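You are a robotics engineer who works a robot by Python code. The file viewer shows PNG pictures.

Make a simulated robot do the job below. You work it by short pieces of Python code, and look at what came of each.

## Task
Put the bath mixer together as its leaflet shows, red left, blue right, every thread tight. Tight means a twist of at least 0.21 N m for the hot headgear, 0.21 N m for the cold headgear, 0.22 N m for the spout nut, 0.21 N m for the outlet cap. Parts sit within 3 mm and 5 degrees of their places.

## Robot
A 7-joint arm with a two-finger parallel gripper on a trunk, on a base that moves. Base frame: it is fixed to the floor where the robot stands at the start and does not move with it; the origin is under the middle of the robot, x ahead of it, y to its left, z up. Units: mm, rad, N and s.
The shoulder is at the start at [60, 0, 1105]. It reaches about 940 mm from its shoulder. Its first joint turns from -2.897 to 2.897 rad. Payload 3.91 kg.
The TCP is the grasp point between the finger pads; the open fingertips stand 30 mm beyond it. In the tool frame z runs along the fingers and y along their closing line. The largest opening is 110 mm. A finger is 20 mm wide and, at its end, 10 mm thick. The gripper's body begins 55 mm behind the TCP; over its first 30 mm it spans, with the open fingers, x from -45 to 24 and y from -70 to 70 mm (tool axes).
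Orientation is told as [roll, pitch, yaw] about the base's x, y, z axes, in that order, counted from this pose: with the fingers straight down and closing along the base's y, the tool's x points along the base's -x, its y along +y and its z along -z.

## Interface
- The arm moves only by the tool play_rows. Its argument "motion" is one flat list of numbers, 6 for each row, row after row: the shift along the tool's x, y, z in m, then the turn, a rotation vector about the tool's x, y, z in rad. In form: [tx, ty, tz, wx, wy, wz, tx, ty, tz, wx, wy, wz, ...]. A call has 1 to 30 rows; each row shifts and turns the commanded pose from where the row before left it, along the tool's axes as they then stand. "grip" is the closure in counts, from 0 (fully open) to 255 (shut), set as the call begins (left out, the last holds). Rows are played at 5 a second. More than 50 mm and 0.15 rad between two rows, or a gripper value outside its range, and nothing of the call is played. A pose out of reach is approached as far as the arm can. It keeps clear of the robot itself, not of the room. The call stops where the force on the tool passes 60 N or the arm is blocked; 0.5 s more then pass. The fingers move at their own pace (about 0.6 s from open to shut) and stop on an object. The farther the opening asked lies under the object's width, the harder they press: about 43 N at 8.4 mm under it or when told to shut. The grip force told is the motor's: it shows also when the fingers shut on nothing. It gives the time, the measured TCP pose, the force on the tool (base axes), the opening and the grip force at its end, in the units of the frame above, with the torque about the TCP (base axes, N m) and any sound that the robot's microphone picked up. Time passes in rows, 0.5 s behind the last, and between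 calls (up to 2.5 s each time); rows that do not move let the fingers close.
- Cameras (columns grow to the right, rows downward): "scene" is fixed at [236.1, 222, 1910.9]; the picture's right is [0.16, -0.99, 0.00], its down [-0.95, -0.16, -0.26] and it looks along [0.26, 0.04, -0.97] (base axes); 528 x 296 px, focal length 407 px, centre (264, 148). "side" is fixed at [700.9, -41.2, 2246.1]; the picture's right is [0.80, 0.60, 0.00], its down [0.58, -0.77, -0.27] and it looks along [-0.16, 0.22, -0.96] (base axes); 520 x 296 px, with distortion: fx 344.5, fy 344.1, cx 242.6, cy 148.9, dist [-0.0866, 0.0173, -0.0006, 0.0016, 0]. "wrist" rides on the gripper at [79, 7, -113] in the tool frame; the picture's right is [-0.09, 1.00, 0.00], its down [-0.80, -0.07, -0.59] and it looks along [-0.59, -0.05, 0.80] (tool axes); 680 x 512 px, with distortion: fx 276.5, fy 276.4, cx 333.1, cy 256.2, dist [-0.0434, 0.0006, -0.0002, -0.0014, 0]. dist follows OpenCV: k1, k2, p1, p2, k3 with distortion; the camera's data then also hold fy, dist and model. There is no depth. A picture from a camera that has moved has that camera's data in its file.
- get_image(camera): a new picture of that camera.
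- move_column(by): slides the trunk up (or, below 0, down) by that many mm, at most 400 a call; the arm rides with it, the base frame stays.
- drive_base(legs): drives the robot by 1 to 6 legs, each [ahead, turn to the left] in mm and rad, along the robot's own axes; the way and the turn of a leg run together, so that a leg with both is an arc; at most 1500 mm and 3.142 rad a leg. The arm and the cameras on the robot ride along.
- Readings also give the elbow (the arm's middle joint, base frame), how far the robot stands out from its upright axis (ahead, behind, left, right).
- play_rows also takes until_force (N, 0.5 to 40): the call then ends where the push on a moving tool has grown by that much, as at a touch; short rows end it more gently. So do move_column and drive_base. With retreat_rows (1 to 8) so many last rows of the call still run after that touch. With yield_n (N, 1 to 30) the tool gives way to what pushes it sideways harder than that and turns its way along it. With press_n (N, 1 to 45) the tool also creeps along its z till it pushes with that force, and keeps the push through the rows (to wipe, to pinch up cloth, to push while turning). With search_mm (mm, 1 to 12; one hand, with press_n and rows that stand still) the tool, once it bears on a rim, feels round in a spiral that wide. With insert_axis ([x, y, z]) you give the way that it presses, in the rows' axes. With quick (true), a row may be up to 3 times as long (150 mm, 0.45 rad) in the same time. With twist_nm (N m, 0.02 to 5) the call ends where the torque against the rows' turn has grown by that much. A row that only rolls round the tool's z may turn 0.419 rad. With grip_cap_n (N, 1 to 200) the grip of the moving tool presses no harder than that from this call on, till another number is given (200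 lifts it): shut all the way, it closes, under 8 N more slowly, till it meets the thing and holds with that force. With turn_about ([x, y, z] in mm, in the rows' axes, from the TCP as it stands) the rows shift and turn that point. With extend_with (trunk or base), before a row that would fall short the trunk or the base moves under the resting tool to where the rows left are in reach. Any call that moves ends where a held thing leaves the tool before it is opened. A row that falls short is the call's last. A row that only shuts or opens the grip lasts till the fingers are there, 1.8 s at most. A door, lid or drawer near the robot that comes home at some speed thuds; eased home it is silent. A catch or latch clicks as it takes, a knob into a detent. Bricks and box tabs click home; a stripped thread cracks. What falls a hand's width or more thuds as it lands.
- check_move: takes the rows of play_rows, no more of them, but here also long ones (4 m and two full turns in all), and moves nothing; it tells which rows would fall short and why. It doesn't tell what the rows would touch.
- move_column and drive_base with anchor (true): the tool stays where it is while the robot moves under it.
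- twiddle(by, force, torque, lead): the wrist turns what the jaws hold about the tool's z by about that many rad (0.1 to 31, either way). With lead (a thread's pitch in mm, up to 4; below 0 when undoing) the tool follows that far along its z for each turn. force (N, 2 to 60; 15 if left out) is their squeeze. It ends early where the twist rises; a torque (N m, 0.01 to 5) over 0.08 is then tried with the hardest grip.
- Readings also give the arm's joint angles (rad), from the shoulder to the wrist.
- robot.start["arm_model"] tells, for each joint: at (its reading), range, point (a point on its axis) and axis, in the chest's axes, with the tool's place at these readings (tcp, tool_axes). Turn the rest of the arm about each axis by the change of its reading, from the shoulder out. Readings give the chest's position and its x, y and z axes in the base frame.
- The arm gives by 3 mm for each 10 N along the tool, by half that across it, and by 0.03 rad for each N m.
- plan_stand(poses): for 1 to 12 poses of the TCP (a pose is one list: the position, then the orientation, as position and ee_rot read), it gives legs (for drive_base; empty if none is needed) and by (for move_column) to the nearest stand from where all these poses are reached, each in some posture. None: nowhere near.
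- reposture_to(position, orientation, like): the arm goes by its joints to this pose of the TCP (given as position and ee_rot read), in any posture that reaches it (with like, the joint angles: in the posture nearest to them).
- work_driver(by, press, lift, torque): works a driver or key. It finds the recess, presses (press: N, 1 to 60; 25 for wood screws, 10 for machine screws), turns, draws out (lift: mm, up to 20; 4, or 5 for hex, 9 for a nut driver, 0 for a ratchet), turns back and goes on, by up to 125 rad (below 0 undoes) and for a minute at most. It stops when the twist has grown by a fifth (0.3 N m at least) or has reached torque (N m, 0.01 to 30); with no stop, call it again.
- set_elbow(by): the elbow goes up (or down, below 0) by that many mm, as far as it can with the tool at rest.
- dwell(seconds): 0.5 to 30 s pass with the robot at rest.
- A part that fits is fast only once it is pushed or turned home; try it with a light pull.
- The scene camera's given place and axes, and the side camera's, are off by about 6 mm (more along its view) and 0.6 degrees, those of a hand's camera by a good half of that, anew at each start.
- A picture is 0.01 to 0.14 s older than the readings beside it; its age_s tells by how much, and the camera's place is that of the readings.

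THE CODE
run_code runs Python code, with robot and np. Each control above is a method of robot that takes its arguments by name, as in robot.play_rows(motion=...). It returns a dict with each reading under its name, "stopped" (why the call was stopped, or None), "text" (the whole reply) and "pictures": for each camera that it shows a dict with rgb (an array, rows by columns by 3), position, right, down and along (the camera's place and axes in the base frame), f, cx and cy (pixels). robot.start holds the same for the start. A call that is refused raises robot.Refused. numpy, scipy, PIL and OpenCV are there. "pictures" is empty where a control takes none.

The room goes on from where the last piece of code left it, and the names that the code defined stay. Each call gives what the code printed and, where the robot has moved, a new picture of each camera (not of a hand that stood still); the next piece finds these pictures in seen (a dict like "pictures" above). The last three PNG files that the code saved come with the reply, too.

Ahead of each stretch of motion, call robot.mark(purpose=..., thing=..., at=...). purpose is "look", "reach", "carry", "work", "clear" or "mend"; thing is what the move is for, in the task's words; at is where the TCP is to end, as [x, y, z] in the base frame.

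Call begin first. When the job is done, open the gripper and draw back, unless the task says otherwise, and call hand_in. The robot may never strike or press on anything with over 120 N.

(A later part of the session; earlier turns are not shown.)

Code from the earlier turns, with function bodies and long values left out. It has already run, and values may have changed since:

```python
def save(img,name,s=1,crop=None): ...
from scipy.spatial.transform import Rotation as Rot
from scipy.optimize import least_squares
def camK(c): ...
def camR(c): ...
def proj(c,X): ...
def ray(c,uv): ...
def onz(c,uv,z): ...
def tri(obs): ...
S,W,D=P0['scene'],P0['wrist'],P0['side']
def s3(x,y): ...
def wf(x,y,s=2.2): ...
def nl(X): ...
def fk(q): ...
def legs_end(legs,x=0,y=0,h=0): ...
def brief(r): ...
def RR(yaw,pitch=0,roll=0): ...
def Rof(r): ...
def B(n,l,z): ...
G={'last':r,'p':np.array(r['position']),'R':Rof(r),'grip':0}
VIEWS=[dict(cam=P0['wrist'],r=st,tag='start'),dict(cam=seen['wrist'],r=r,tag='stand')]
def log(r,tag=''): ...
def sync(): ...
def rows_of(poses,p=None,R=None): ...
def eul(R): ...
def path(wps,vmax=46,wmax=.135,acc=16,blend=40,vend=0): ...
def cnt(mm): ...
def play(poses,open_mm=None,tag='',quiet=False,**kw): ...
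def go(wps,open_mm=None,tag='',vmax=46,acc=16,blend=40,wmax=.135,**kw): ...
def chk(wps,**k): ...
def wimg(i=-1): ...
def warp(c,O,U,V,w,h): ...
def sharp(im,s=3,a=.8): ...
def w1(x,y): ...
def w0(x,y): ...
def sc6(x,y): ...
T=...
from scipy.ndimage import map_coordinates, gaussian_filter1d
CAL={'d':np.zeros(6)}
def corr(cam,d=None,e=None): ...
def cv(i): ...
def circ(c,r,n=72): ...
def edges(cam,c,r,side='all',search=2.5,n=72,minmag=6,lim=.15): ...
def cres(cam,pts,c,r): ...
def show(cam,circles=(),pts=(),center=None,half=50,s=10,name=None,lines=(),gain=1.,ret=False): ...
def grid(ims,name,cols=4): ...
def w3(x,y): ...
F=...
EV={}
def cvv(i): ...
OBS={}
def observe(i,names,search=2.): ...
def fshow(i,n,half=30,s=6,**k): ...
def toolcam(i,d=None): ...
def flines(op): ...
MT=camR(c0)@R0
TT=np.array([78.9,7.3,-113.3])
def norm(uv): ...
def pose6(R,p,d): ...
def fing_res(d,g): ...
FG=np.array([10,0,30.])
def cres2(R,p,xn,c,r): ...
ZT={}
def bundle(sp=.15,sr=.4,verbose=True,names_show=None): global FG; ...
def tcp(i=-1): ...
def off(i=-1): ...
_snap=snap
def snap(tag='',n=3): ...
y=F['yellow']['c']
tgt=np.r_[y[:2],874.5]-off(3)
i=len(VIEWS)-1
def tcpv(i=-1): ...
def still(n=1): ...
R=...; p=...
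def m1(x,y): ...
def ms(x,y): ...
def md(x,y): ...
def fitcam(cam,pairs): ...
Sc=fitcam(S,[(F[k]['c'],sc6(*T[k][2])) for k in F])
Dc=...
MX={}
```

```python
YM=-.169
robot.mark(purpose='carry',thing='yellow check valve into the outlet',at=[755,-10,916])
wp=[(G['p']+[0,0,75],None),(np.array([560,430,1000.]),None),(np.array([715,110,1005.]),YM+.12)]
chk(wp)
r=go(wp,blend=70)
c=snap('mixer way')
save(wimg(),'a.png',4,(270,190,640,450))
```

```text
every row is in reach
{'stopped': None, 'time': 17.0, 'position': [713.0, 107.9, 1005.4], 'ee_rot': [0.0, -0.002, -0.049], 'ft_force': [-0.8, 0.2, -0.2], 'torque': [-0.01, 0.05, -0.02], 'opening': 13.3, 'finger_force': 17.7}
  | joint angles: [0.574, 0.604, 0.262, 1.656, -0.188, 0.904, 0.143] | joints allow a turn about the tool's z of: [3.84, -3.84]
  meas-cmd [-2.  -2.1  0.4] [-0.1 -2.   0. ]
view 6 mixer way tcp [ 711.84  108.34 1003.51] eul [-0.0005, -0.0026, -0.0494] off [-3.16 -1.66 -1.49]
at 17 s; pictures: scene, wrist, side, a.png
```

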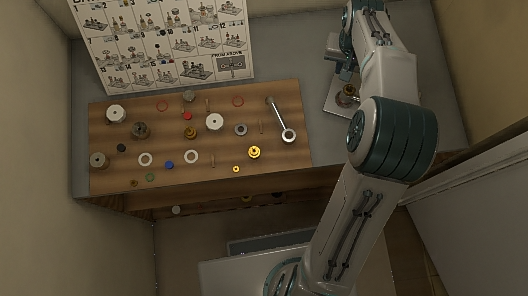

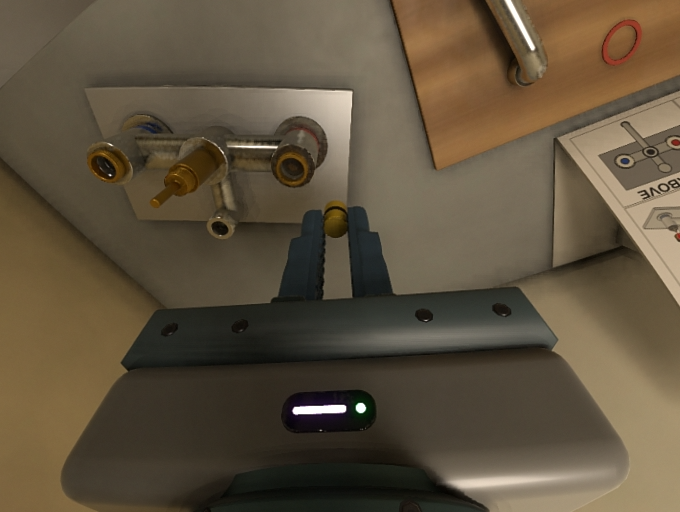

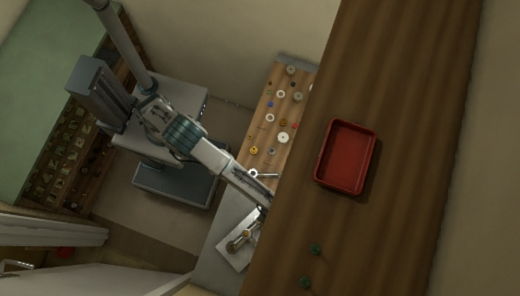

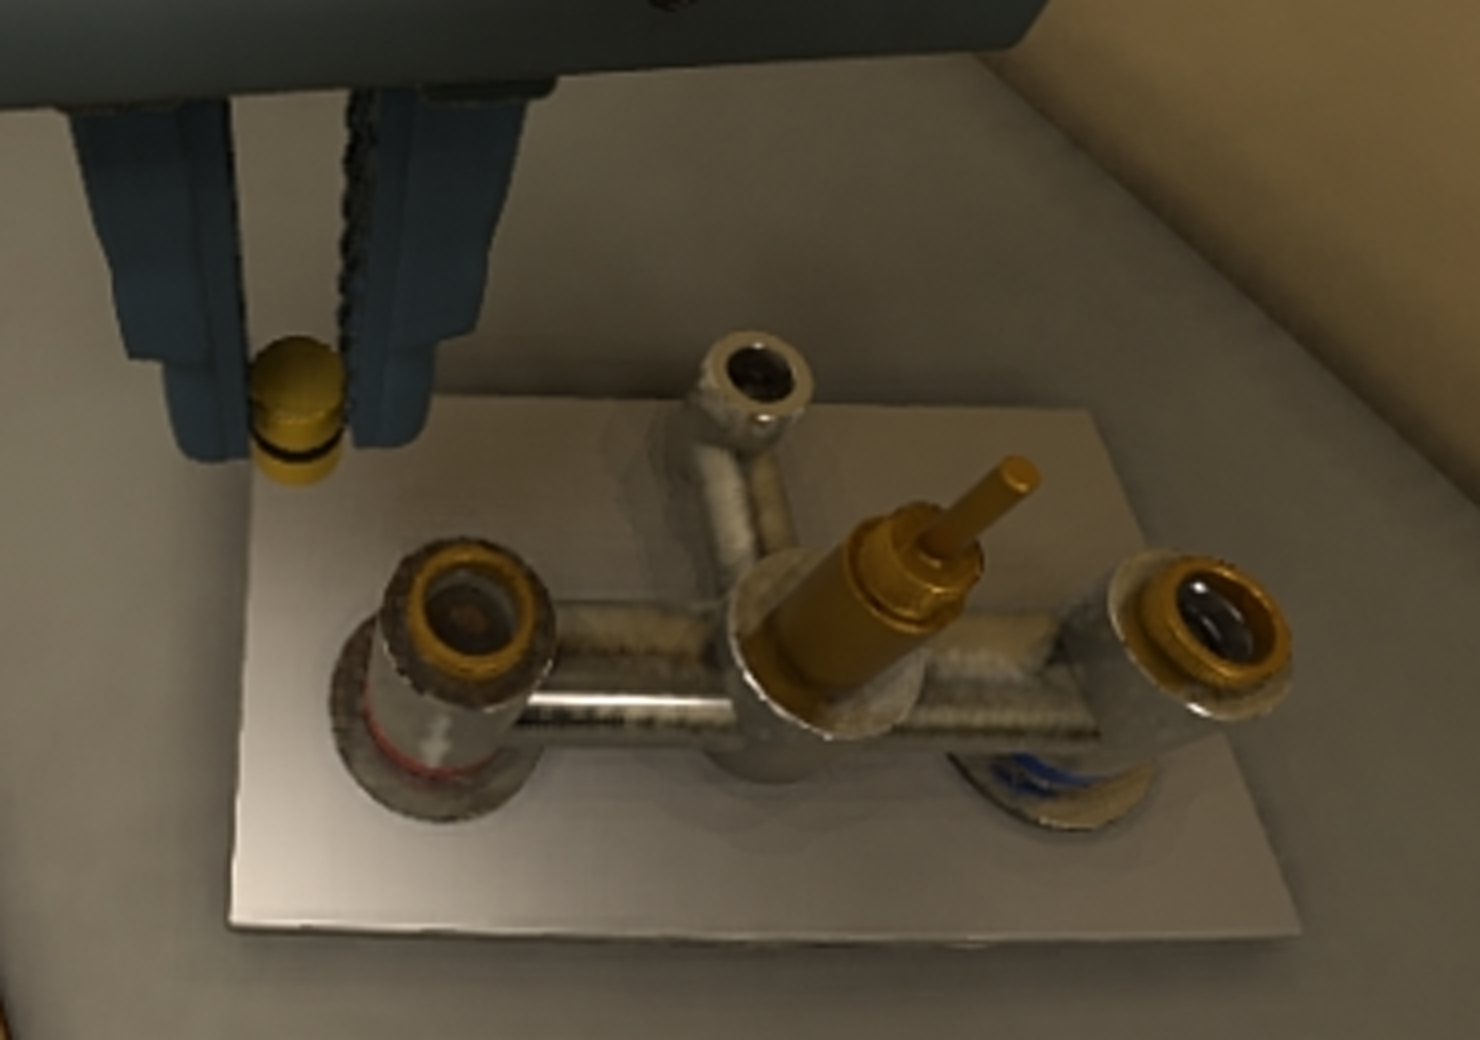

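```python
def v6(x,y): return np.array([679-(270+(x+.5)/4-.5),511-(190+(y+.5)/4-.5)])
for k,(a,b,c_) in {'hot':((466,203),(396,338),(473,609)),'cold':((1130,403),(952,513),(1229,617)),'stem':((1013,140),(735,330),(1019,475)),'outlet':((723,152),(720,230),(760,375)),'pl1':((112,443),(130,552),(231,921)),'pl2':((1127,783),(993,820),(1302,934))}.items():
    X,e=tri([(cvv(1),m1(*a)),(Sc,ms(*b)),(cvv(6),v6(*c_))]); MX[k]=X; print(k,X,e)
def est():
    # best blind estimate of the present pose: mean of reading and camera-derived pose
    r=G['last']; p=np.array(r['position']); R=Rof(r)
    if VIEWS[-1]['r']['time']==r['time']:
        i=len(VIEWS)-1
        if i in EV: p=tcpv(i)[0]
        else: p=.4*p+.6*tcp(i)[0]
    return p,R
def sync(): G['p'],G['R']=est()
sync()
o=MX['outlet']
r=go([(np.array([o[0],o[1],o[2]+46+46]),YM)])
c=snap('outlet hover')
save(wimg(),'a.png',4,(160,190,530,480))
```

```text
hot [702.    76.33 901.22] [array([-0.6, -0.2]), array([-0.1,  0.6]), array([1.6, 2.3])]
cold [675.95 -71.23 903.86] [array([-1.2, -0.2]), array([-0.2,  0.2]), array([2. , 1.2])]
stem [688.48   2.83 965.06] [array([-0.6,  0.3]), array([0. , 0.5]), array([2.1, 1.1])]
outlet [752.68  -8.85 887.34] [array([0.1, 0.2]), array([-0.1,  1. ]), array([0.7, 2.4])]
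pl1 [660.54 132.27 830.36] [array([-0.5, -0.5]), array([ 0., -0.]), array([1.1, 0.8])]
pl2 [ 619.21 -110.33  831.42] [array([-0.2,  0.1]), array([-0.2,  0.3]), array([0.2, 1. ])]
{'stopped': None, 'time': 18.7, 'position': [754.4, -8.7, 980.1], 'ee_rot': [-0.004, 0.001, -0.17], 'ft_force': [0.7, -0.3, 0.0], 'torque': [-0.02, 0.02, 0.01], 'opening': 13.3, 'finger_force': 17.5}
  | joint angles: [0.7, 0.771, 0.195, 1.414, -0.169, 0.974, 0.038] | joints allow a turn about the tool's z of: [3.665, -3.491]
  meas-cmd [1.72 0.15 0.76] [-3.8  1.7 -1. ]
view 7 outlet hover tcp [752.84  -8.14 979.83] eul [-0.0029, 0.0012, -0.1699] off [0.16 0.71 0.49]
at 19 s; pictures: scene, wrist, side, a.png
```

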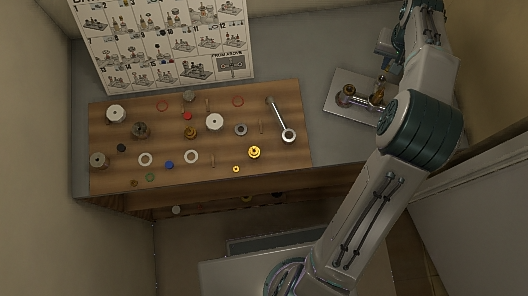

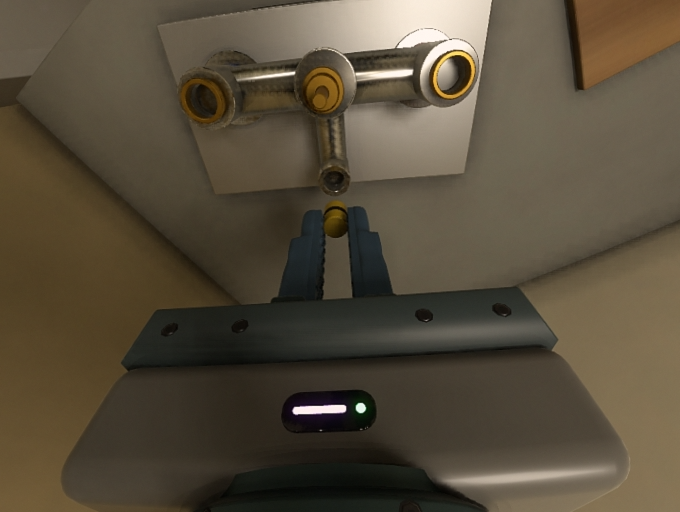

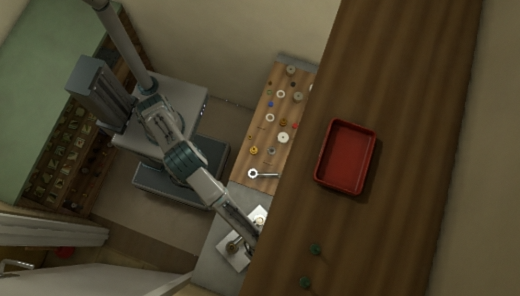

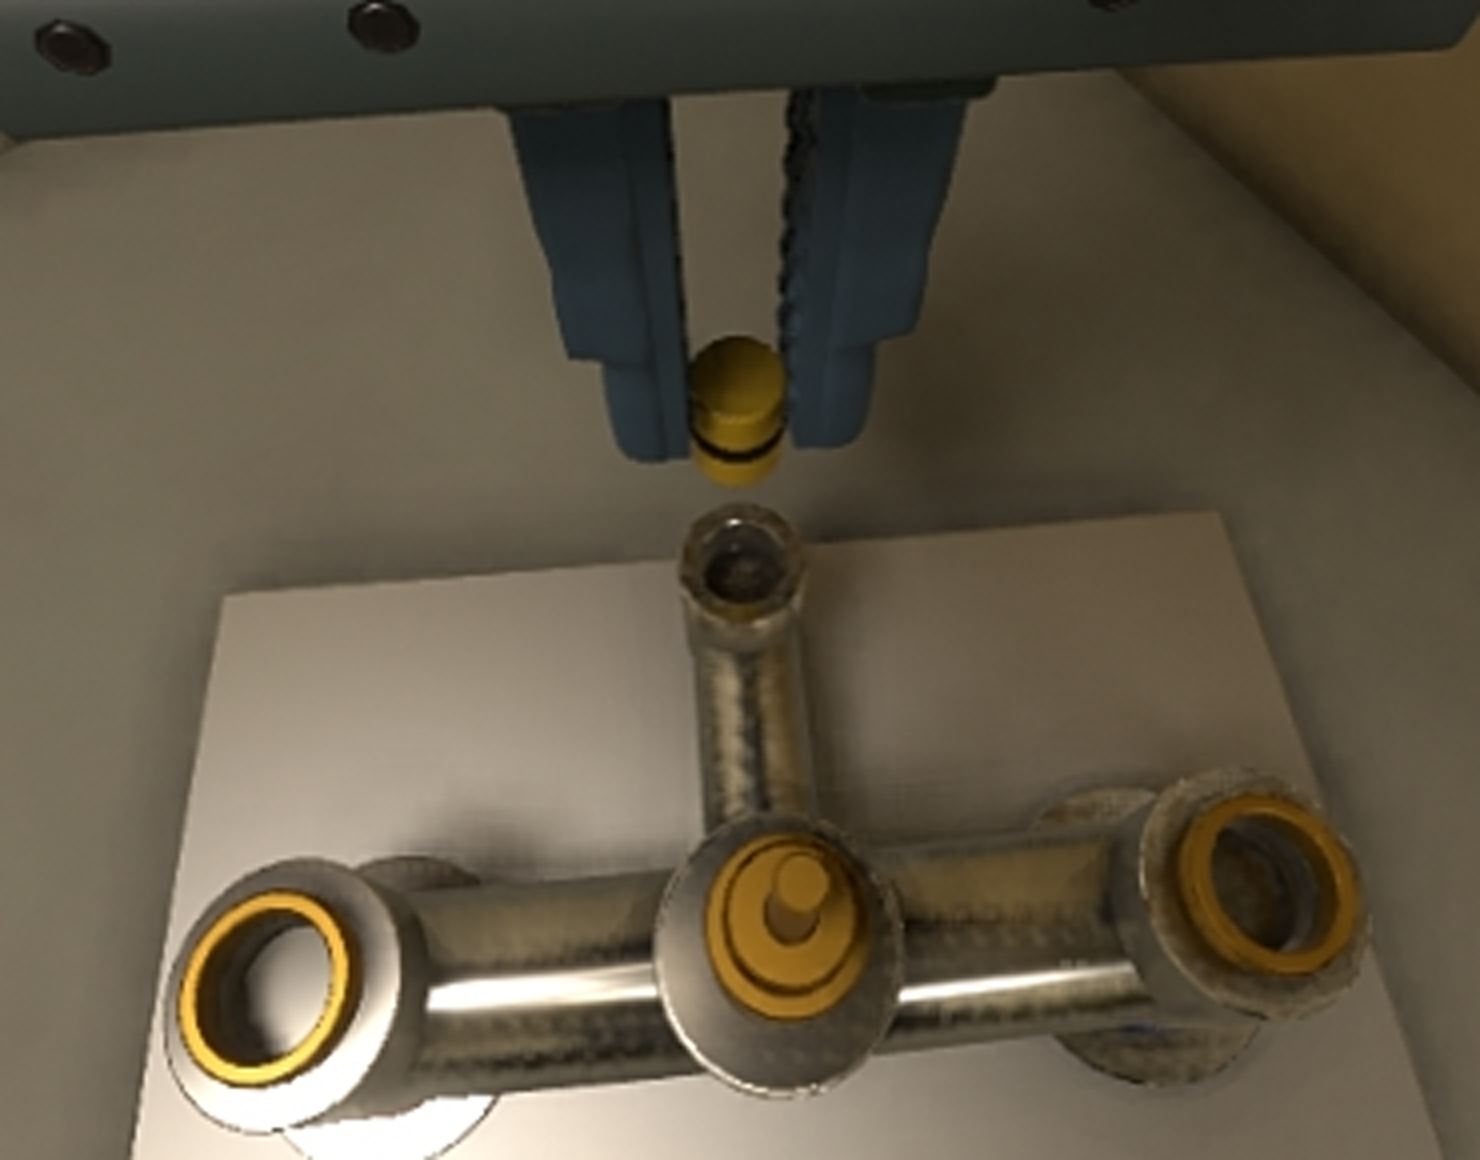

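```python
POBS={}; PT={}
def readprior(v):
    # view correction (6) that would put the camera on the pose of the TCP reading
    V=VIEWS[v]; R=Rof(V['r']); pc=np.array(V['r']['position'])+R@TT; Rc=MT@R.T; R1=camR(V['cam'])
    return np.r_[R1@(pc-V['cam']['position']),Rot.from_matrix(Rc@R1.T).as_rotvec()*1000]
def bundle(sp=.7,sr=1.3,verbose=True,names_show=None,views_show=None):
    global FG
    keys=[k for k in OBS if len(OBS[k])>3]; names=sorted({k[1] for k in keys}); vs=sorted({k[0] for k in keys}|{k[0] for k in POBS}); pn=sorted({k[1] for k in POBS})
    XN={k:norm(OBS[k]) for k in keys}; PN={k:norm([POBS[k]])[0] for k in POBS}; RP={v:(camR(VIEWS[v]['cam']),np.array(VIEWS[v]['cam']['position'])) for v in vs}
    x0=list(CAL['d'])+list(FG); iv={};ifn={}
    for v in vs: iv[v]=len(x0); x0+=list(EV.get(v,np.zeros(6)))
    for n in names: ifn[n]=len(x0); x0+=list(F[n]['c'])+list(F[n]['r'])
    for n in pn: ifn[n]=len(x0); x0+=list(PT[n])
    x=np.array(x0,float); x0=x.copy(); N=len(x); RD={v:readprior(v) for v in vs}
    def jac(f,z): 
        e=f(z); return e,np.stack([(f(z+1e-4*np.eye(len(z))[m])-e)/1e-4 for m in range(len(z))],1)
    for it in range(10):
        H=np.zeros((N,N)); b=np.zeros(N); D_={}
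        def add(idx,e,J,w): H[np.ix_(idx,idx)]+=J.T@(J*w[:,None]); b[idx]+=J.T@(w*e)
        for k in keys:
            j=ifn[k[1]]; v=iv[k[0]]; z=np.r_[x[:6]+x[v:v+6],x[j:j+3],x[j+3+k[2]]]
            e,J=jac(lambda z:cres2(*pose6(*RP[k[0]],z[:6]),XN[k],z[6:9],z[9]),z); D_[k]=e
            add(np.r_[0:6,v:v+6,j:j+3,j+3+k[2]],e,np.c_[J[:,:6],J],1/(1+(e/.25)**2/2)/.25**2*min(1,10/len(e)))
        for k in POBS:
            j=ifn[k[1]]; v=iv[k[0]]
            def f(z):
                R,p=pose6(*RP[k[0]],z[:6]); Y=R@(z[6:]-p); return (Y[:2]/Y[2]-PN[k])*276.5
            e,J=jac(f,np.r_[x[:6]+x[v:v+6],x[j:j+3]]); D_[k]=e
            add(np.r_[0:6,v:v+6,j:j+3],e,np.c_[J[:,:6],J],1/(1+(e/.4)**2/2)/.3**2)
        fe,J=jac(lambda z:fing_res(z[:6],z[6:]),x[:9]); add(np.arange(9),fe,J,np.ones(len(fe)))
        def prior(i,mu,sd): H[i,i]+=1/sd**2; b[i]+=(x[i]-mu)/sd**2
        for m in range(6): prior(m,0,3 if m<3 else 6)
        for v in vs:
            lo=VIEWS[v].get('loose',1)
            for m in range(6):
                prior(iv[v]+m,0,(sp if m<3 else sr)*lo); prior(iv[v]+m,RD[v][m],(.9 if m<3 else 2.)*lo)
        for n in names:
            for m in range(3+len(F[n]['r'])): prior(ifn[n]+m,x0[ifn[n]+m],20)
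            if n in ZT: prior(ifn[n]+2,*ZT[n])
        for n in pn:
            for m in range(3): prior(ifn[n]+m,x0[ifn[n]+m],20)
        for a,b_,m,sd_ in TIES:
            if a in ifn and b_ in ifn: add(np.array([ifn[a]+m,ifn[b_]+m]),np.array([x[ifn[a]+m]-x[ifn[b_]+m]]),np.array([[1.,-1]]),np.array([1/sd_**2]))
        dx=-np.linalg.solve(H,b); x+=dx
        if np.abs(dx).max()<.01: break
    sd=np.sqrt(np.diag(np.linalg.inv(H)))
    CAL['d']=x[:6].copy(); FG=x[6:9].copy()
    for v in vs: EV[v]=x[iv[v]:iv[v]+6].copy()
    for n in names: j=ifn[n]; F[n]['c']=x[j:j+3].copy(); F[n]['r']=list(x[j+3:j+3+len(F[n]['r'])]); F[n]['sd']=sd[j:j+3]
    for n in pn: PT[n]=x[ifn[n]:ifn[n]+3].copy()
    G['res']=D_
    if verbose:
        print('cal',x[:6],'+-',sd[:6],'finger',FG,'rms',np.std(fe).round(2))
        for v in (views_show or vs): print(' view',v,EV[v],'mad px',round(np.median(np.abs(np.concatenate([D_[k] for k in D_ if k[0]==v]))),3))
        for n in (names_show or names): print(' ',n,F[n]['c'],np.array(F[n]['r']),'+-',F[n]['sd'])
        if not names_show:
            for n in pn: print(' ',n,PT[n],[np.round(D_[k],1).tolist() for k in POBS if k[1]==n])
TIES=[('seatH','seatC',2,.05),('pl1','pl2',2,.1),('pl1','pl3',2,.1),('pl1','pl4',2,.1),('wA','wB',2,.1),('red','blue',2,.1),('stem','flange',0,.05),('stem','flange',1,.05)]
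VIEWS[0]['loose']=2
def v7(x,y): return np.array([679-(160+(x+.5)/4-.5),511-(190+(y+.5)/4-.5)])
POBS.update({(1,'pl1'):m1(112,443),(1,'pl2'):m1(1127,783),(1,'pl4'):m1(132,93),(6,'pl1'):v6(231,921),(6,'pl2'):v6(1302,934),(6,'pl3'):v6(1088,409),(7,'pl3'):v7(1218,512),(7,'pl4'):v7(224,595)})
PT.update(pl1=MX['pl1'],pl2=MX['pl2'],pl3=onz(cvv(7),v7(1218,512),831),pl4=onz(cvv(7),v7(224,595),831))
for n,a,b,c_,r_,sd in (('seatH',(466,203),(473,609),(265,990),[12.,9.5],['far','near']),('seatC',(1130,403),(1229,617),(1281,878),[12.,9.5],['far','near']),('stem',(1013,140),(1019,475),(805,882),[3.3],['all']),('outlet',(723,152),(760,375),(742,562),[11.3,7.5],['far','near']),('flange',None,(826,643),(780,955),[19.5],['near'])):
    X,e=tri([(cvv(6),v6(*b)),(cvv(7),v7(*c_))]); print(n,X,e); F[n]=dict(c=X,r=r_,sides=sd)
MF=['seatH','seatC','stem','outlet','flange']
for it in range(3):
    for i in (6,7): observe(i,MF,2. if it==0 else 1.2)
    bundle(verbose=it==2)
grid([fshow(i,n,36 if n!='outlet' and n!='stem' else 18,4 if n!='outlet' and n!='stem' else 8,gain=1.3) for i in (6,7) for n in MF],'a.png',5)
```

```text
seatH [699.    76.37 905.24] [array([0.2, 0.3]), array([-0.2, -0.4])]
seatC [675.03 -74.4  901.6 ] [array([-0.3, -0.2]), array([0.4, 0.3])]
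stem [687.78   1.54 964.57] [array([0., 0.]), array([-0., -0.])]
outlet [750.8   -8.7  886.84] [array([0.2, 0.4]), array([-0.3, -0.5])]
flange [686.3    2.46 888.54] [array([-0.1, -0.1]), array([0.1, 0.2])]
cal [-0.98 -1.15 -0.44 -2.77  3.75 -1.44] +- [0.22 0.39 0.94 1.22 1.08 1.04] finger [ 9.13  0.66 29.99] rms 1.05
 view 0 [-0.02 -0.73  0.45  2.51 -0.69  0.66] mad px 0.114
 view 1 [-0.36  0.21 -0.16  0.32 -0.27 -0.73] mad px 0.113
 view 3 [ 0.61 -0.61 -0.6  -2.06  0.2   0.86] mad px 0.126
 view 4 [-0.47 -0.35  0.32 -0.42 -0.5   0.71] mad px 0.139
 view 5 [-0.56 -0.27  0.05  0.7   1.65  0.39] mad px 0.117
 view 6 [ 0.16  1.15 -0.64 -0.13 -0.23  0.53] mad px 0.138
 view 7 [-0.06  0.43  0.62  0.15  0.69  0.04] mad px 0.217
  black [461.12 657.3  846.34] [10.84] +- [0.63 0.83 1.3 ]
  blue [437.18 520.69 839.79] [10.54] +- [0.52 0.39 1.12]
  flange [688.35   1.34 888.3 ] [20.28] +- [0.65 0.52 1.49]
  green [396.73 566.06 830.45] [12.11  7.56] +- [0.49 0.42 1.14]
  outlet [750.9   -8.86 888.98] [12.16  8.04] +- [0.82 0.59 1.44]
  red [581.08 500.65 839.75] [10.78] +- [0.71 0.4  1.12]
  ringA [600.62 579.35 829.37] [17.34 12.85] +- [0.76 0.47 1.17]
  seatC [675.36 -71.93 905.45] [12.31  9.65] +- [0.67 0.8  1.37]
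  seatH [700.42  75.91 905.45] [12.01  9.94] +- [0.67 0.41 1.37]
  shroudB [515.48 613.42 865.27] [20.09  4.84] +- [0.64 0.47 1.11]
  stem [688.35   1.34 966.22] [2.99] +- [0.65 0.52 1.2 ]
  wA [442.41 589.77 829.94] [18.75 11.7 ] +- [0.54 0.44 1.13]
  wB [470.61 468.68 829.9 ] [18.74 11.74] +- [0.56 0.38 1.13]
  yellow [415.88 635.32 849.85] [7.02] +- [0.53 0.51 1.15]
  pl1 [660.44 131.48 830.8 ] [[-0.3, -0.3], [0.2, 0.1]]
  pl2 [ 618.56 -112.15  830.81] [[0.2, -0.1], [-0.1, 0.1]]
  pl3 [ 753.98 -135.    830.81] [[0.0, -0.7], [0.0, 0.3]]
  pl4 [795.82 109.23 830.8 ] [[-0.1, 0.9], [-0.0, -0.1]]
at 19 s; pictures: a.png
```

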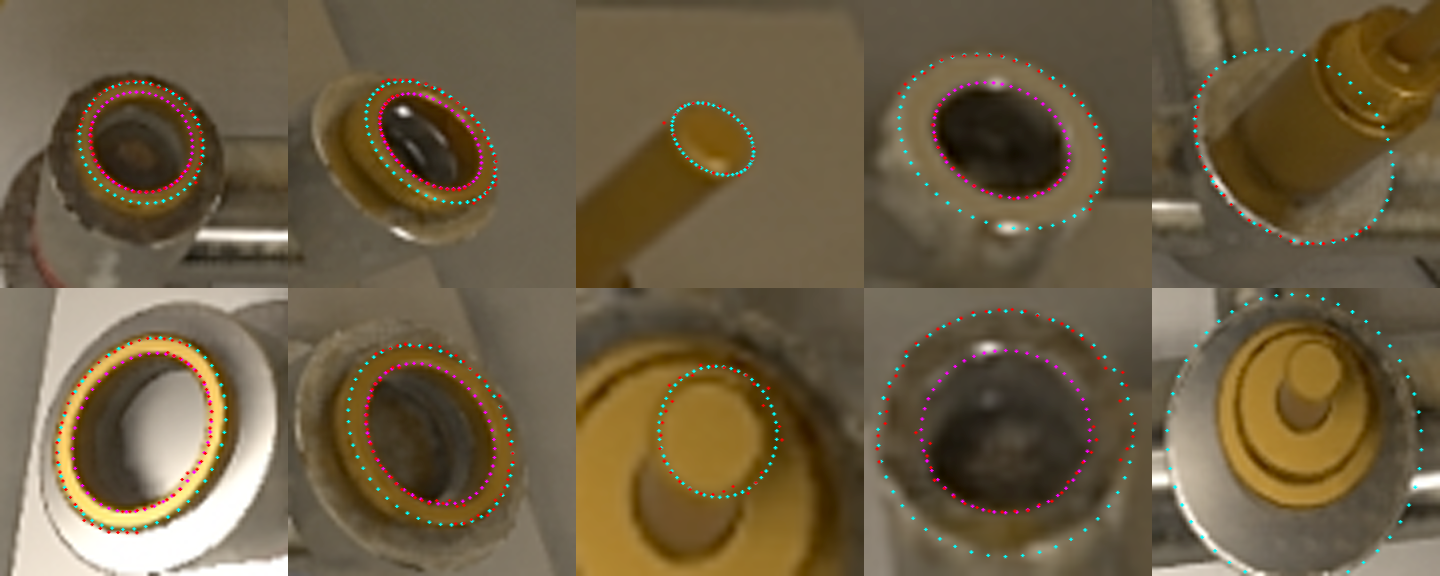

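```python
OBS.pop((7,'stem',0)); bundle(names_show=MF,views_show=[6,7])
def tfit(i,c,r_,side,search=1.5,fixr=False,keep=None):
    # circle on a held part, in the tool frame, at a given tool z
    cam=toolcam(i); c=np.array(c,float)
    for it in range(3):
        pts=edges(cam,c,r_,side,search,n=60)
        s=least_squares(lambda x:np.r_[cres(cam,pts,[x[0],x[1],c[2]],x[2]),(x[2]-r_)*(10 if fixr else .3)],[c[0],c[1],r_],loss='cauchy',f_scale=.25)
        c[:2]=s.x[:2]; rr=s.x[2]
    return c,rr,pts
a=tfit(7,[0,0,24.7],7.1,(-1.1,-.5),fixr=True); b=tfit(7,[0,0,46],7.3,(.45,1.1),fixr=True); print(a[:2],b[:2])
im1=show(toolcam(7),[a[:2],b[:2]],[a[2],b[2]],center=[0,0,35],half=30,s=12,gain=1.4)
sync(); o=F['outlet']['c']; print(G['p'],eul(G['R']))
r=go([(np.array([o[0],o[1],o[2]+46+4]),YM)],acc=12)
c=snap('outlet near'); i=len(VIEWS)-1
im2=show(cvv(i),[(o,12.1),(o,8.)],center=o,half=30,s=12,gain=1.4)
grid([im1,im2],'a.png',2)
```

```text
cal [-0.98 -1.15 -0.44 -2.75  3.73 -1.44] +- [0.23 0.39 0.94 1.25 1.11 1.04] finger [ 9.13  0.66 29.99] rms 1.05
 view 6 [ 0.17  1.16 -0.64 -0.15 -0.22  0.53] mad px 0.136
 view 7 [-0.06  0.42  0.62  0.17  0.67  0.03] mad px 0.214
  seatH [700.43  75.92 905.46] [12.    9.94] +- [0.67 0.41 1.37]
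  seatC [675.37 -71.93 905.45] [12.31  9.65] +- [0.67 0.8  1.37]
  stem [688.36   1.34 966.22] [3.] +- [3.42 7.12 9.14]
  outlet [750.91  -8.86 888.98] [12.16  8.04] +- [0.83 0.59 1.45]
  flange [688.36   1.34 888.29] [20.28] +- [ 3.42  7.12 13.84]
(array([ 0.1 ,  0.01, 24.7 ]), np.float64(7.09846099073671)) (array([-0.38,  0.09, 46.  ]), np.float64(7.297946944087407))
[753.51  -8.48 979.59] [-0.    0.   -0.17]
{'stopped': None, 'time': 19.8, 'position': [751.9, -8.3, 938.4], 'ee_rot': [0.008, -0.001, -0.168], 'ft_force': [0.2, 0.4, 0.1], 'torque': [0.02, -0.01, 0.02], 'opening': 13.3, 'finger_force': 17.1}
  | joint angles: [0.702, 0.826, 0.188, 1.443, -0.169, 0.887, 0.037] | joints allow a turn about the tool's z of: [3.665, -3.491]
  meas-cmd [ 0.99  0.56 -0.58] [ 7.7 -2.3  1. ]
view 8 outlet near tcp [752.34  -8.46 938.01] eul [0.0077, -0.002, -0.1678] off [ 1.44  0.4  -0.98]
at 20 s; pictures: scene, wrist, side, a.png
```

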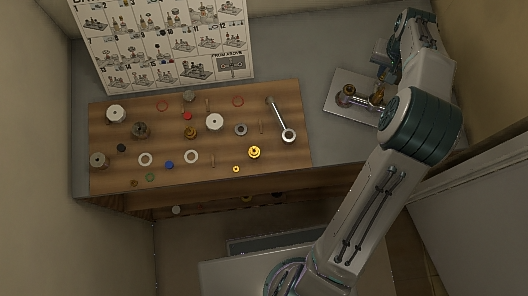

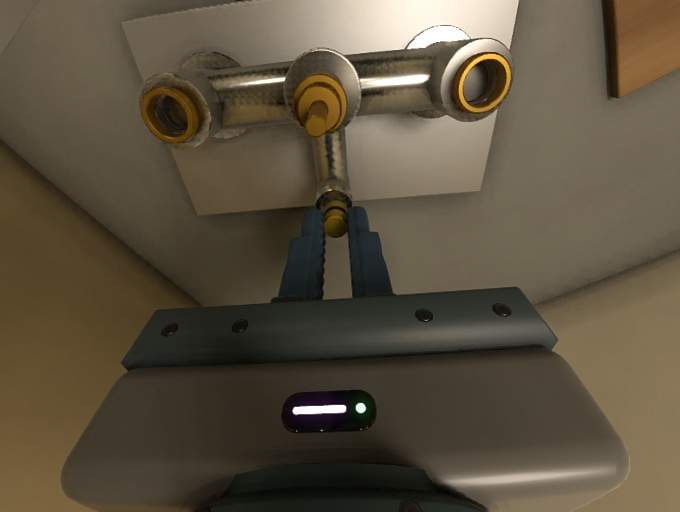

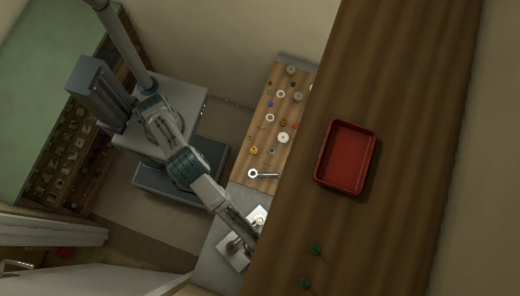

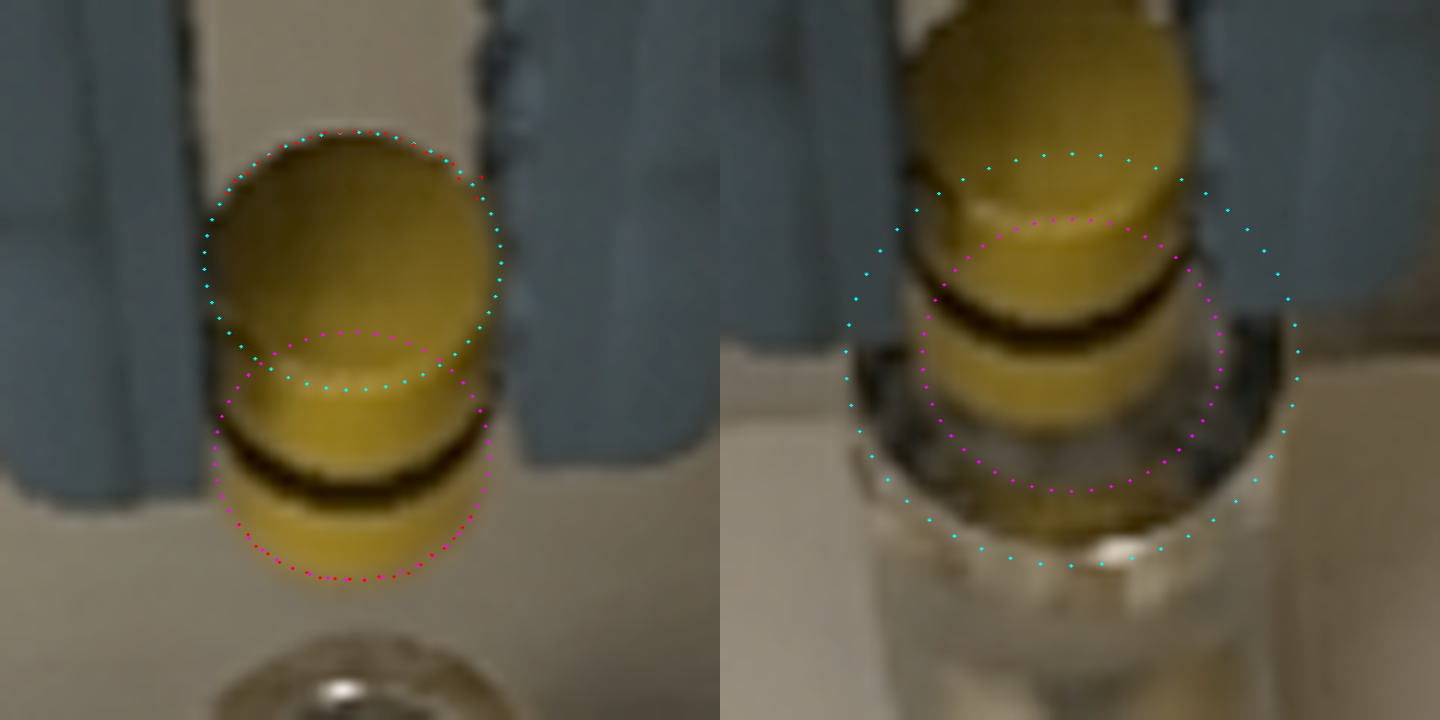

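```python
def corner(i,name,w=5):
    # refine a plate corner by its two edges
    nbm={'pl1':('pl2','pl4'),'pl2':('pl1','pl3'),'pl3':('pl2','pl4'),'pl4':('pl1','pl3')}[name]
    cam=cvv(i); u0=proj(cam,PT[name])[0]
    if not(8<u0[0]<672 and 8<u0[1]<285): return None
    im=cam['rgb'].astype(float); Ls=[]
    for q in nbm:
        d=PT[q]-PT[name]; d/=np.linalg.norm(d); X=PT[name]+np.linspace(3,22,16)[:,None]*d; uv=proj(cam,X)
        t=uv[-1]-uv[0]; t/=np.linalg.norm(t); m=np.array([t[1],-t[0]]); s=np.arange(-w+1.5,w-1.49,.125)
        Pp=uv[:,None]+s[None,:,None]*m
        pr=np.stack([map_coordinates(im[...,k],[Pp[...,1],Pp[...,0]],order=1) for k in range(3)],-1)
        g=np.linalg.norm(gaussian_filter1d(pr,4,axis=1,order=1,mode='nearest'),axis=2)*8
        e=s[g.argmax(1)]; k=np.arange(16); pf=np.polyfit(k,e,1)
        if np.std(e-np.polyval(pf,k))>.35 or np.median(g.max(1))<8: return None
        q2=uv+np.polyval(pf,k)[:,None]*m; Ls.append(np.cross(np.r_[q2[0],1],np.r_[q2[7],1]))
    p=np.cross(*Ls); return p[:2]/p[2]
def obs_corners(i,names=('pl3','pl4')):
    for n in names:
        u=corner(i,n)
        if u is not None: POBS[(i,n)]=u
        else: print('no corner',i,n)
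F['flange']['c'][:2]=F['stem']['c'][:2]=(F['seatH']['c'][:2]+F['seatC']['c'][:2])/2
for it in range(2):
    observe(8,['seatH','seatC','flange'],2.5 if it==0 else 1.2); obs_corners(8); obs_corners(7)
    bundle(verbose=it==1,names_show=MF,views_show=[6,7,8])
p,R=tcpv(8); o=F['outlet']['c']
print('tcp',p,eul(R).round(4).tolist(),'valve bottom',p+R@[-.2,.05,46],'outlet',o)
grid([fshow(8,n,44,4,gain=1.3) for n in MF[:2]+MF[3:]],'a.png',4)
```

```text
cal [-0.99 -1.16 -0.47 -2.69  3.68 -1.37] +- [0.22 0.39 0.94 1.23 1.06 0.97] finger [ 9.13  0.67 29.99] rms 1.04
 view 6 [ 0.18  1.25 -0.69 -0.14 -0.19  0.64] mad px 0.133
 view 7 [0.03 0.47 0.62 0.15 0.7  0.5 ] mad px 0.211
 view 8 [-0.08 -0.18 -0.15 -0.32 -0.16 -0.71] mad px 0.147
  seatH [700.45  75.92 905.84] [11.87  9.97] +- [0.59 0.35 1.22]
  seatC [675.39 -71.87 905.84] [12.35  9.78] +- [0.59 0.61 1.22]
  stem [688.33   1.5  966.56] [3.] +- [3.41 7.12 9.14]
  outlet [750.86  -8.77 889.3 ] [12.14  8.04] +- [0.72 0.45 1.3 ]
  flange [688.32   1.5  888.76] [20.25] +- [ 3.41  7.12 13.84]
tcp [752.07  -8.44 938.  ] [0.0082, -0.0017, -0.1683] valve bottom [752.42  -8.07 892.  ] outlet [750.86  -8.77 889.3 ]
at 20 s; pictures: a.png
```

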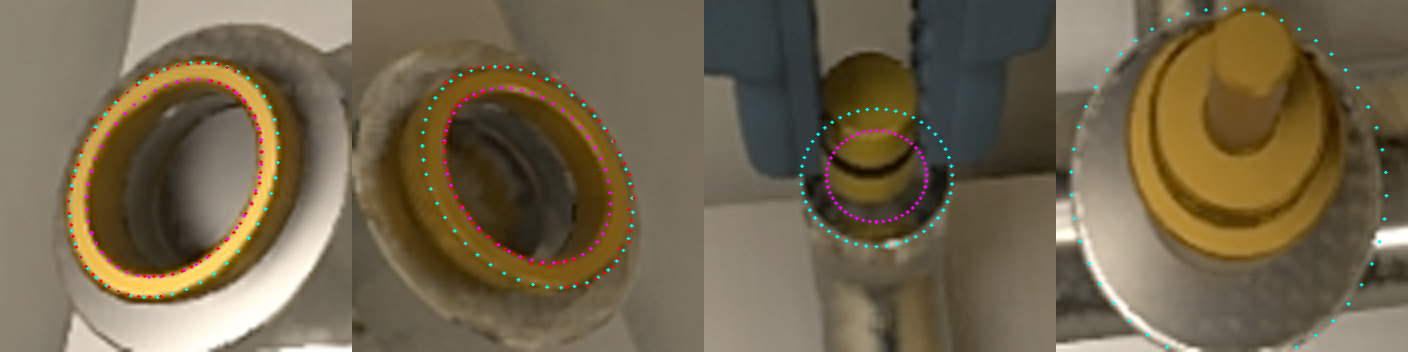

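```python
sync()
p0=np.array([750.75,-8.9,937.])
Rv=RR(YM,0,.004)
poses=[(p0,Rv)]+[(p0-[0,0,z],Rv) for z in np.linspace(2.5,19,6)]
r=play(poses,until_force=5)
c=snap('valve in'); i=len(VIEWS)-1
show(cvv(i),[(o,12.1),(o,8.)],center=o,half=(40,34),s=14,gain=1.4,name='a.png');
```

```text
{'stopped': "stopped in row 7: the force on the tool changed by as much as was asked; the commanded pose now lies on the row's line, as far along as the tool got", 'time': 22.0, 'position': [749.6, -8.8, 923.6], 'ee_rot': [0.002, 0.001, -0.172], 'ft_force': [0.4, -0.1, 1.6], 'torque': [-0.04, 0.0, -0.02], 'opening': 13.3, 'finger_force': 17.1}
  | joint angles: [0.696, 0.845, 0.18, 1.452, -0.175, 0.86, 0.04] | joints allow a turn about the tool's z of: [3.665, -3.491] | stopped in row 7: the force on the tool changed by as much as was asked; the commanded pose now lies on the row's line, as far along as the tool got
  meas-cmd [-1.15  0.1   5.6 ] [-1.8  1.3 -3. ]
view 9 valve in tcp [750.54  -8.35 923.19] eul [0.0001, 0.0001, -0.1691] off [-0.21  0.55  5.19]
at 22 s; pictures: scene, wrist, side, a.png
```

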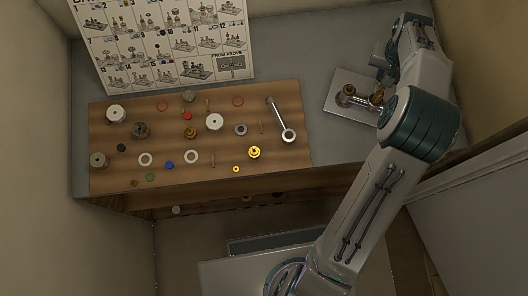

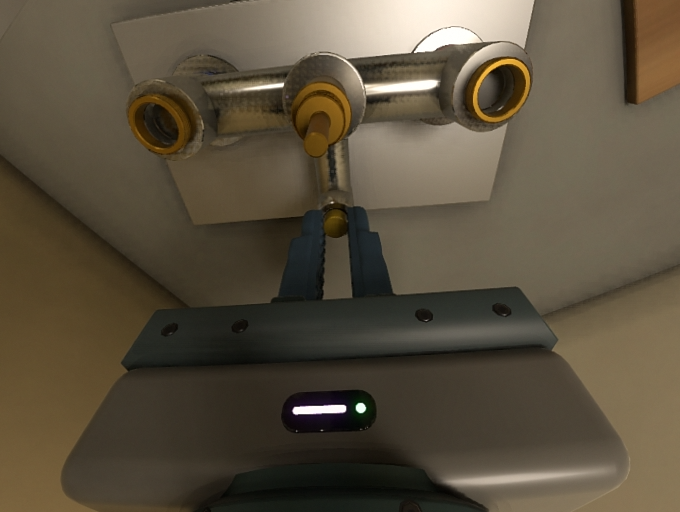

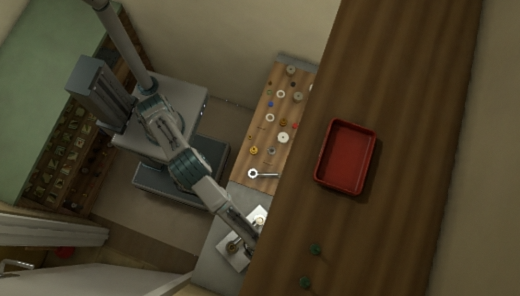

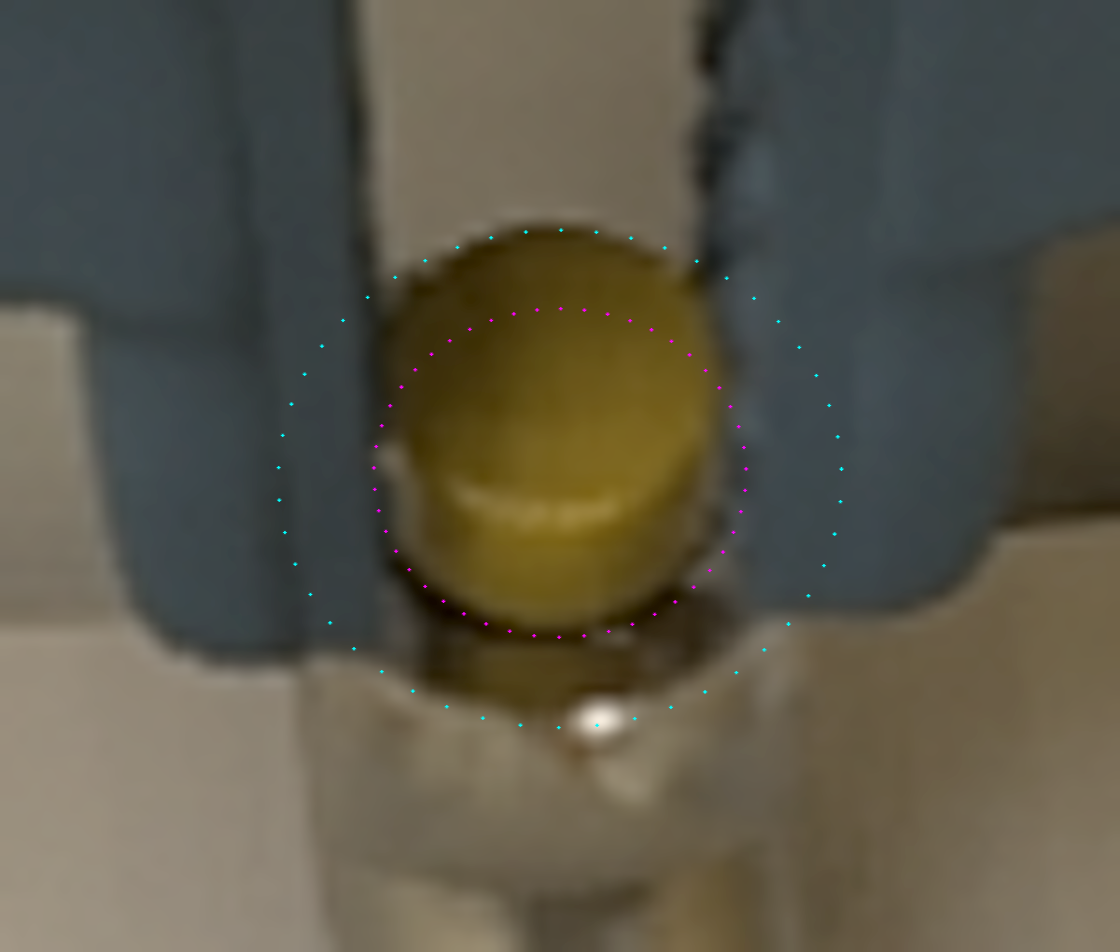

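```python
sync()
robot.mark(purpose='work',thing='press the yellow check valve home',at=[750.7,-8.8,920])
r=play(still(5),press_n=15)
c=snap('valve press'); i=len(VIEWS)-1
show(cvv(i),[(o,12.1),(o,8.)],center=o,half=(40,34),s=14,gain=1.4,name='a.png');
print(tfit(i,[0,0,24.7],7.1,(-1.1,-.5),fixr=True)[:2])
```

```text
{'stopped': None, 'time': 23.1, 'position': [750.2, -8.5, 923.5], 'ee_rot': [0.002, -0.007, -0.168], 'ft_force': [0.4, -0.4, 14.2], 'torque': [0.01, 0.06, 0.03], 'opening': 13.3, 'finger_force': 17.7}
  | mean force: [-0.87, 0.26, 11.69] | joint angles: [0.696, 0.846, 0.178, 1.454, -0.175, 0.852, 0.04] | joints allow a turn about the tool's z of: [3.665, -3.491]
  meas-cmd [0.04 0.03 0.15] [-1.4 -7.9  4. ]
view 10 valve press tcp [749.9   -8.34 922.52] eul [0.002, -0.0042, -0.1667] off [-0.26  0.19 -0.84]
(array([-0.45, -0.02, 24.7 ]), np.float64(7.099152455453349))
at 23 s; pictures: scene, wrist, side, a.png
```

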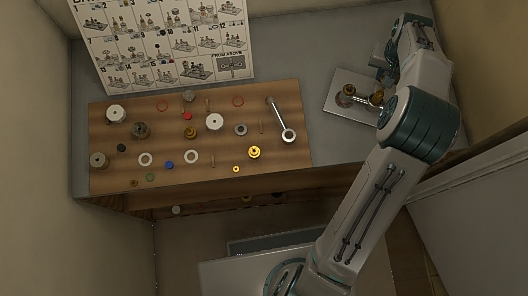

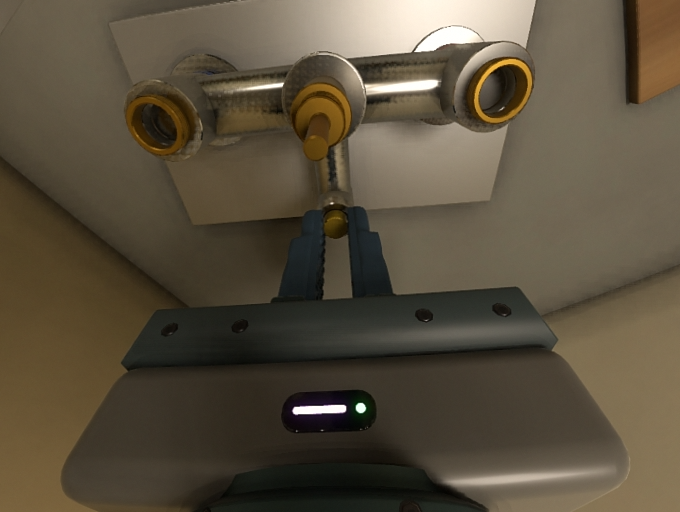

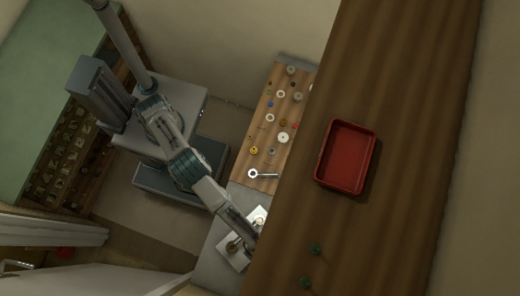

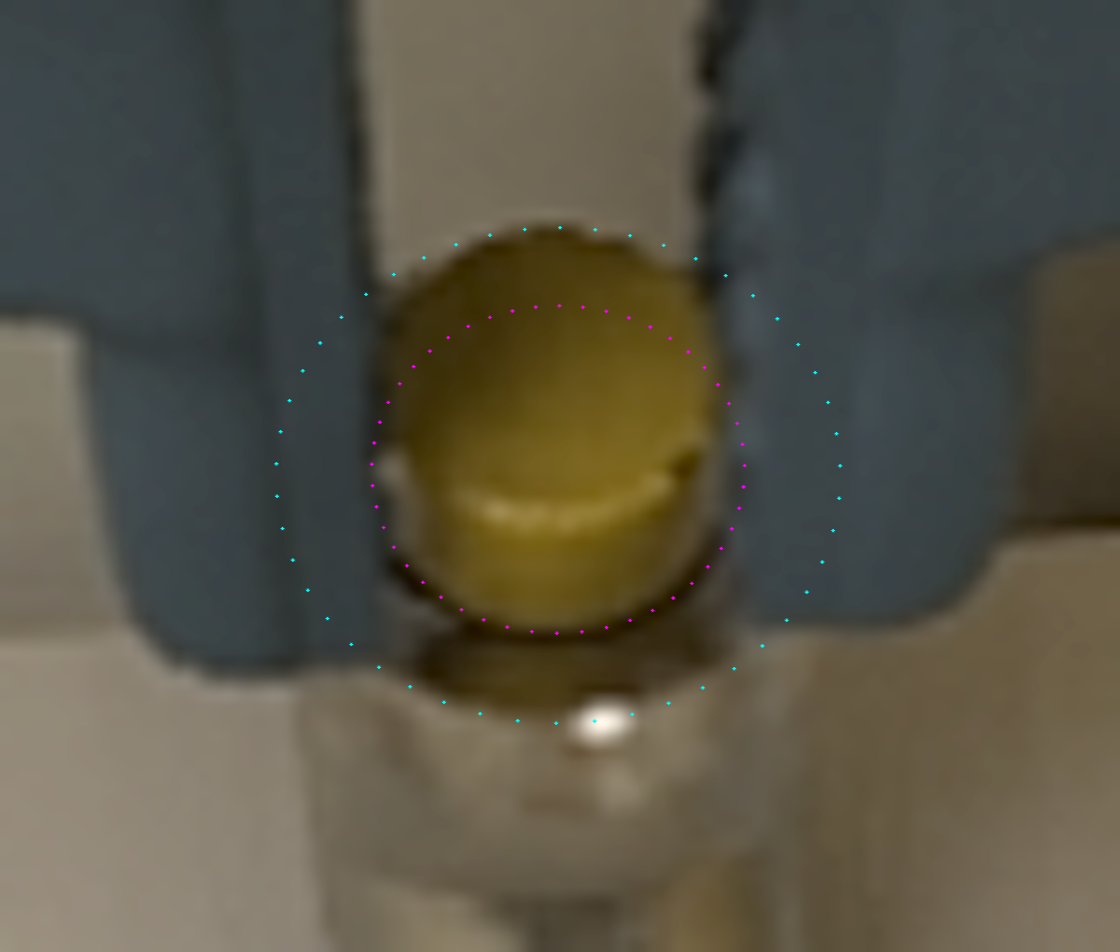

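```python
def release_and_go(wps,open_mm,relieve=0,hold=2,**kw):
    sync(); p=G['p']+[0,0,relieve]; R=G['R']; pre=[(p,R)]*hold
    p_old=G['p'].copy(); G['p']=p; ps=path(wps,**kw); G['p']=p_old
    return play(pre+ps,open_mm=open_mm)
g=F['green']['c']
robot.mark(purpose='clear',thing='yellow check valve',at=[751,-9,975])
r=release_and_go([(np.array([750.5,-8.6,978]),YM)],36,relieve=4)
c=snap('valve done'); i=len(VIEWS)-1
show(cvv(i),[(o,12.1),(o+[0,0,9.4],7.3)],center=o,half=(40,34),s=14,gain=1.4,name='a.png');
sync()
robot.mark(purpose='reach',thing='green washer',at=[g[0],g[1],858])
r=go([(np.array([690,110,995.]),None),(np.array([g[0]+25,g[1]-40,950]),None),(np.r_[g[:2],890],YM)],blend=70)
c=snap('green hover'); i=len(VIEWS)-1
for it in range(2):
    observe(i,['green','blue','wB','wA'],2.5 if it==0 else 1.2); bundle(verbose=it==1,names_show=['green','wA','wB','blue'],views_show=[i])
print(tcpv(i)[0],eul(tcpv(i)[1]).round(4).tolist())
grid([fshow(i,n,44,4,gain=1.2) for n in ['green','blue','wB','wA']],'b.png',4)
```

```text
{'stopped': None, 'time': 24.8, 'position': [752.4, -9.2, 973.0], 'ee_rot': [-0.005, 0.011, -0.167], 'ft_force': [-0.4, -0.3, -0.1], 'torque': [-0.02, -0.01, 0.04], 'opening': 36.0, 'finger_force': 0.0}
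  | joint angles: [0.693, 0.78, 0.182, 1.422, -0.161, 0.962, 0.031] | joints allow a turn about the tool's z of: [3.665, -3.491]
  meas-cmd [ 1.9 -0.6 -5. ] [-3.1 11.7  2. ]
view 11 valve done tcp [751.52  -9.06 970.56] eul [-0.0035, 0.0097, -0.1675] off [ 1.02 -0.46 -7.44]
{'stopped': None, 'time': 28.8, 'position': [399.2, 568.0, 891.9], 'ee_rot': [0.004, -0.002, -0.169], 'ft_force': [-0.7, -0.8, -0.4], 'torque': [-0.03, 0.01, 0.0], 'opening': 36.0, 'finger_force': 0.1}
  | joint angles: [-0.592, 0.696, 0.208, 1.906, -0.251, 0.562, 1.47] | joints allow a turn about the tool's z of: [2.618, -5.236]
  meas-cmd [2.46 1.96 1.9 ] [ 3.6 -2.6  0. ]
view 12 green hover tcp [399.36 568.9  891.3 ] eul [0.0022, -0.0027, -0.1706] off [2.62 2.86 1.3 ]
cal [-1.03 -1.26 -0.34 -2.12  3.56 -1.38] +- [0.22 0.38 0.84 1.11 1.05 0.94] finger [ 9.12  0.64 29.98] rms 1.04
 view 12 [-0.81  0.2  -0.65 -0.08 -0.58  0.27] mad px 0.168
  green [396.98 566.17 830.13] [12.11  7.56] +- [0.44 0.33 1.01]
  wA [442.69 589.91 829.56] [18.79 11.7 ] +- [0.48 0.35 1.  ]
  wB [470.91 468.75 829.51] [18.77 11.74] +- [0.5  0.32 1.  ]
  blue [437.46 520.8  839.45] [10.55] +- [0.47 0.31 0.99]
[398.94 568.25 891.94] [0.0025, -0.0027, -0.17]
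at 29 s; pictures: scene, wrist, side, a.png, b.png
```

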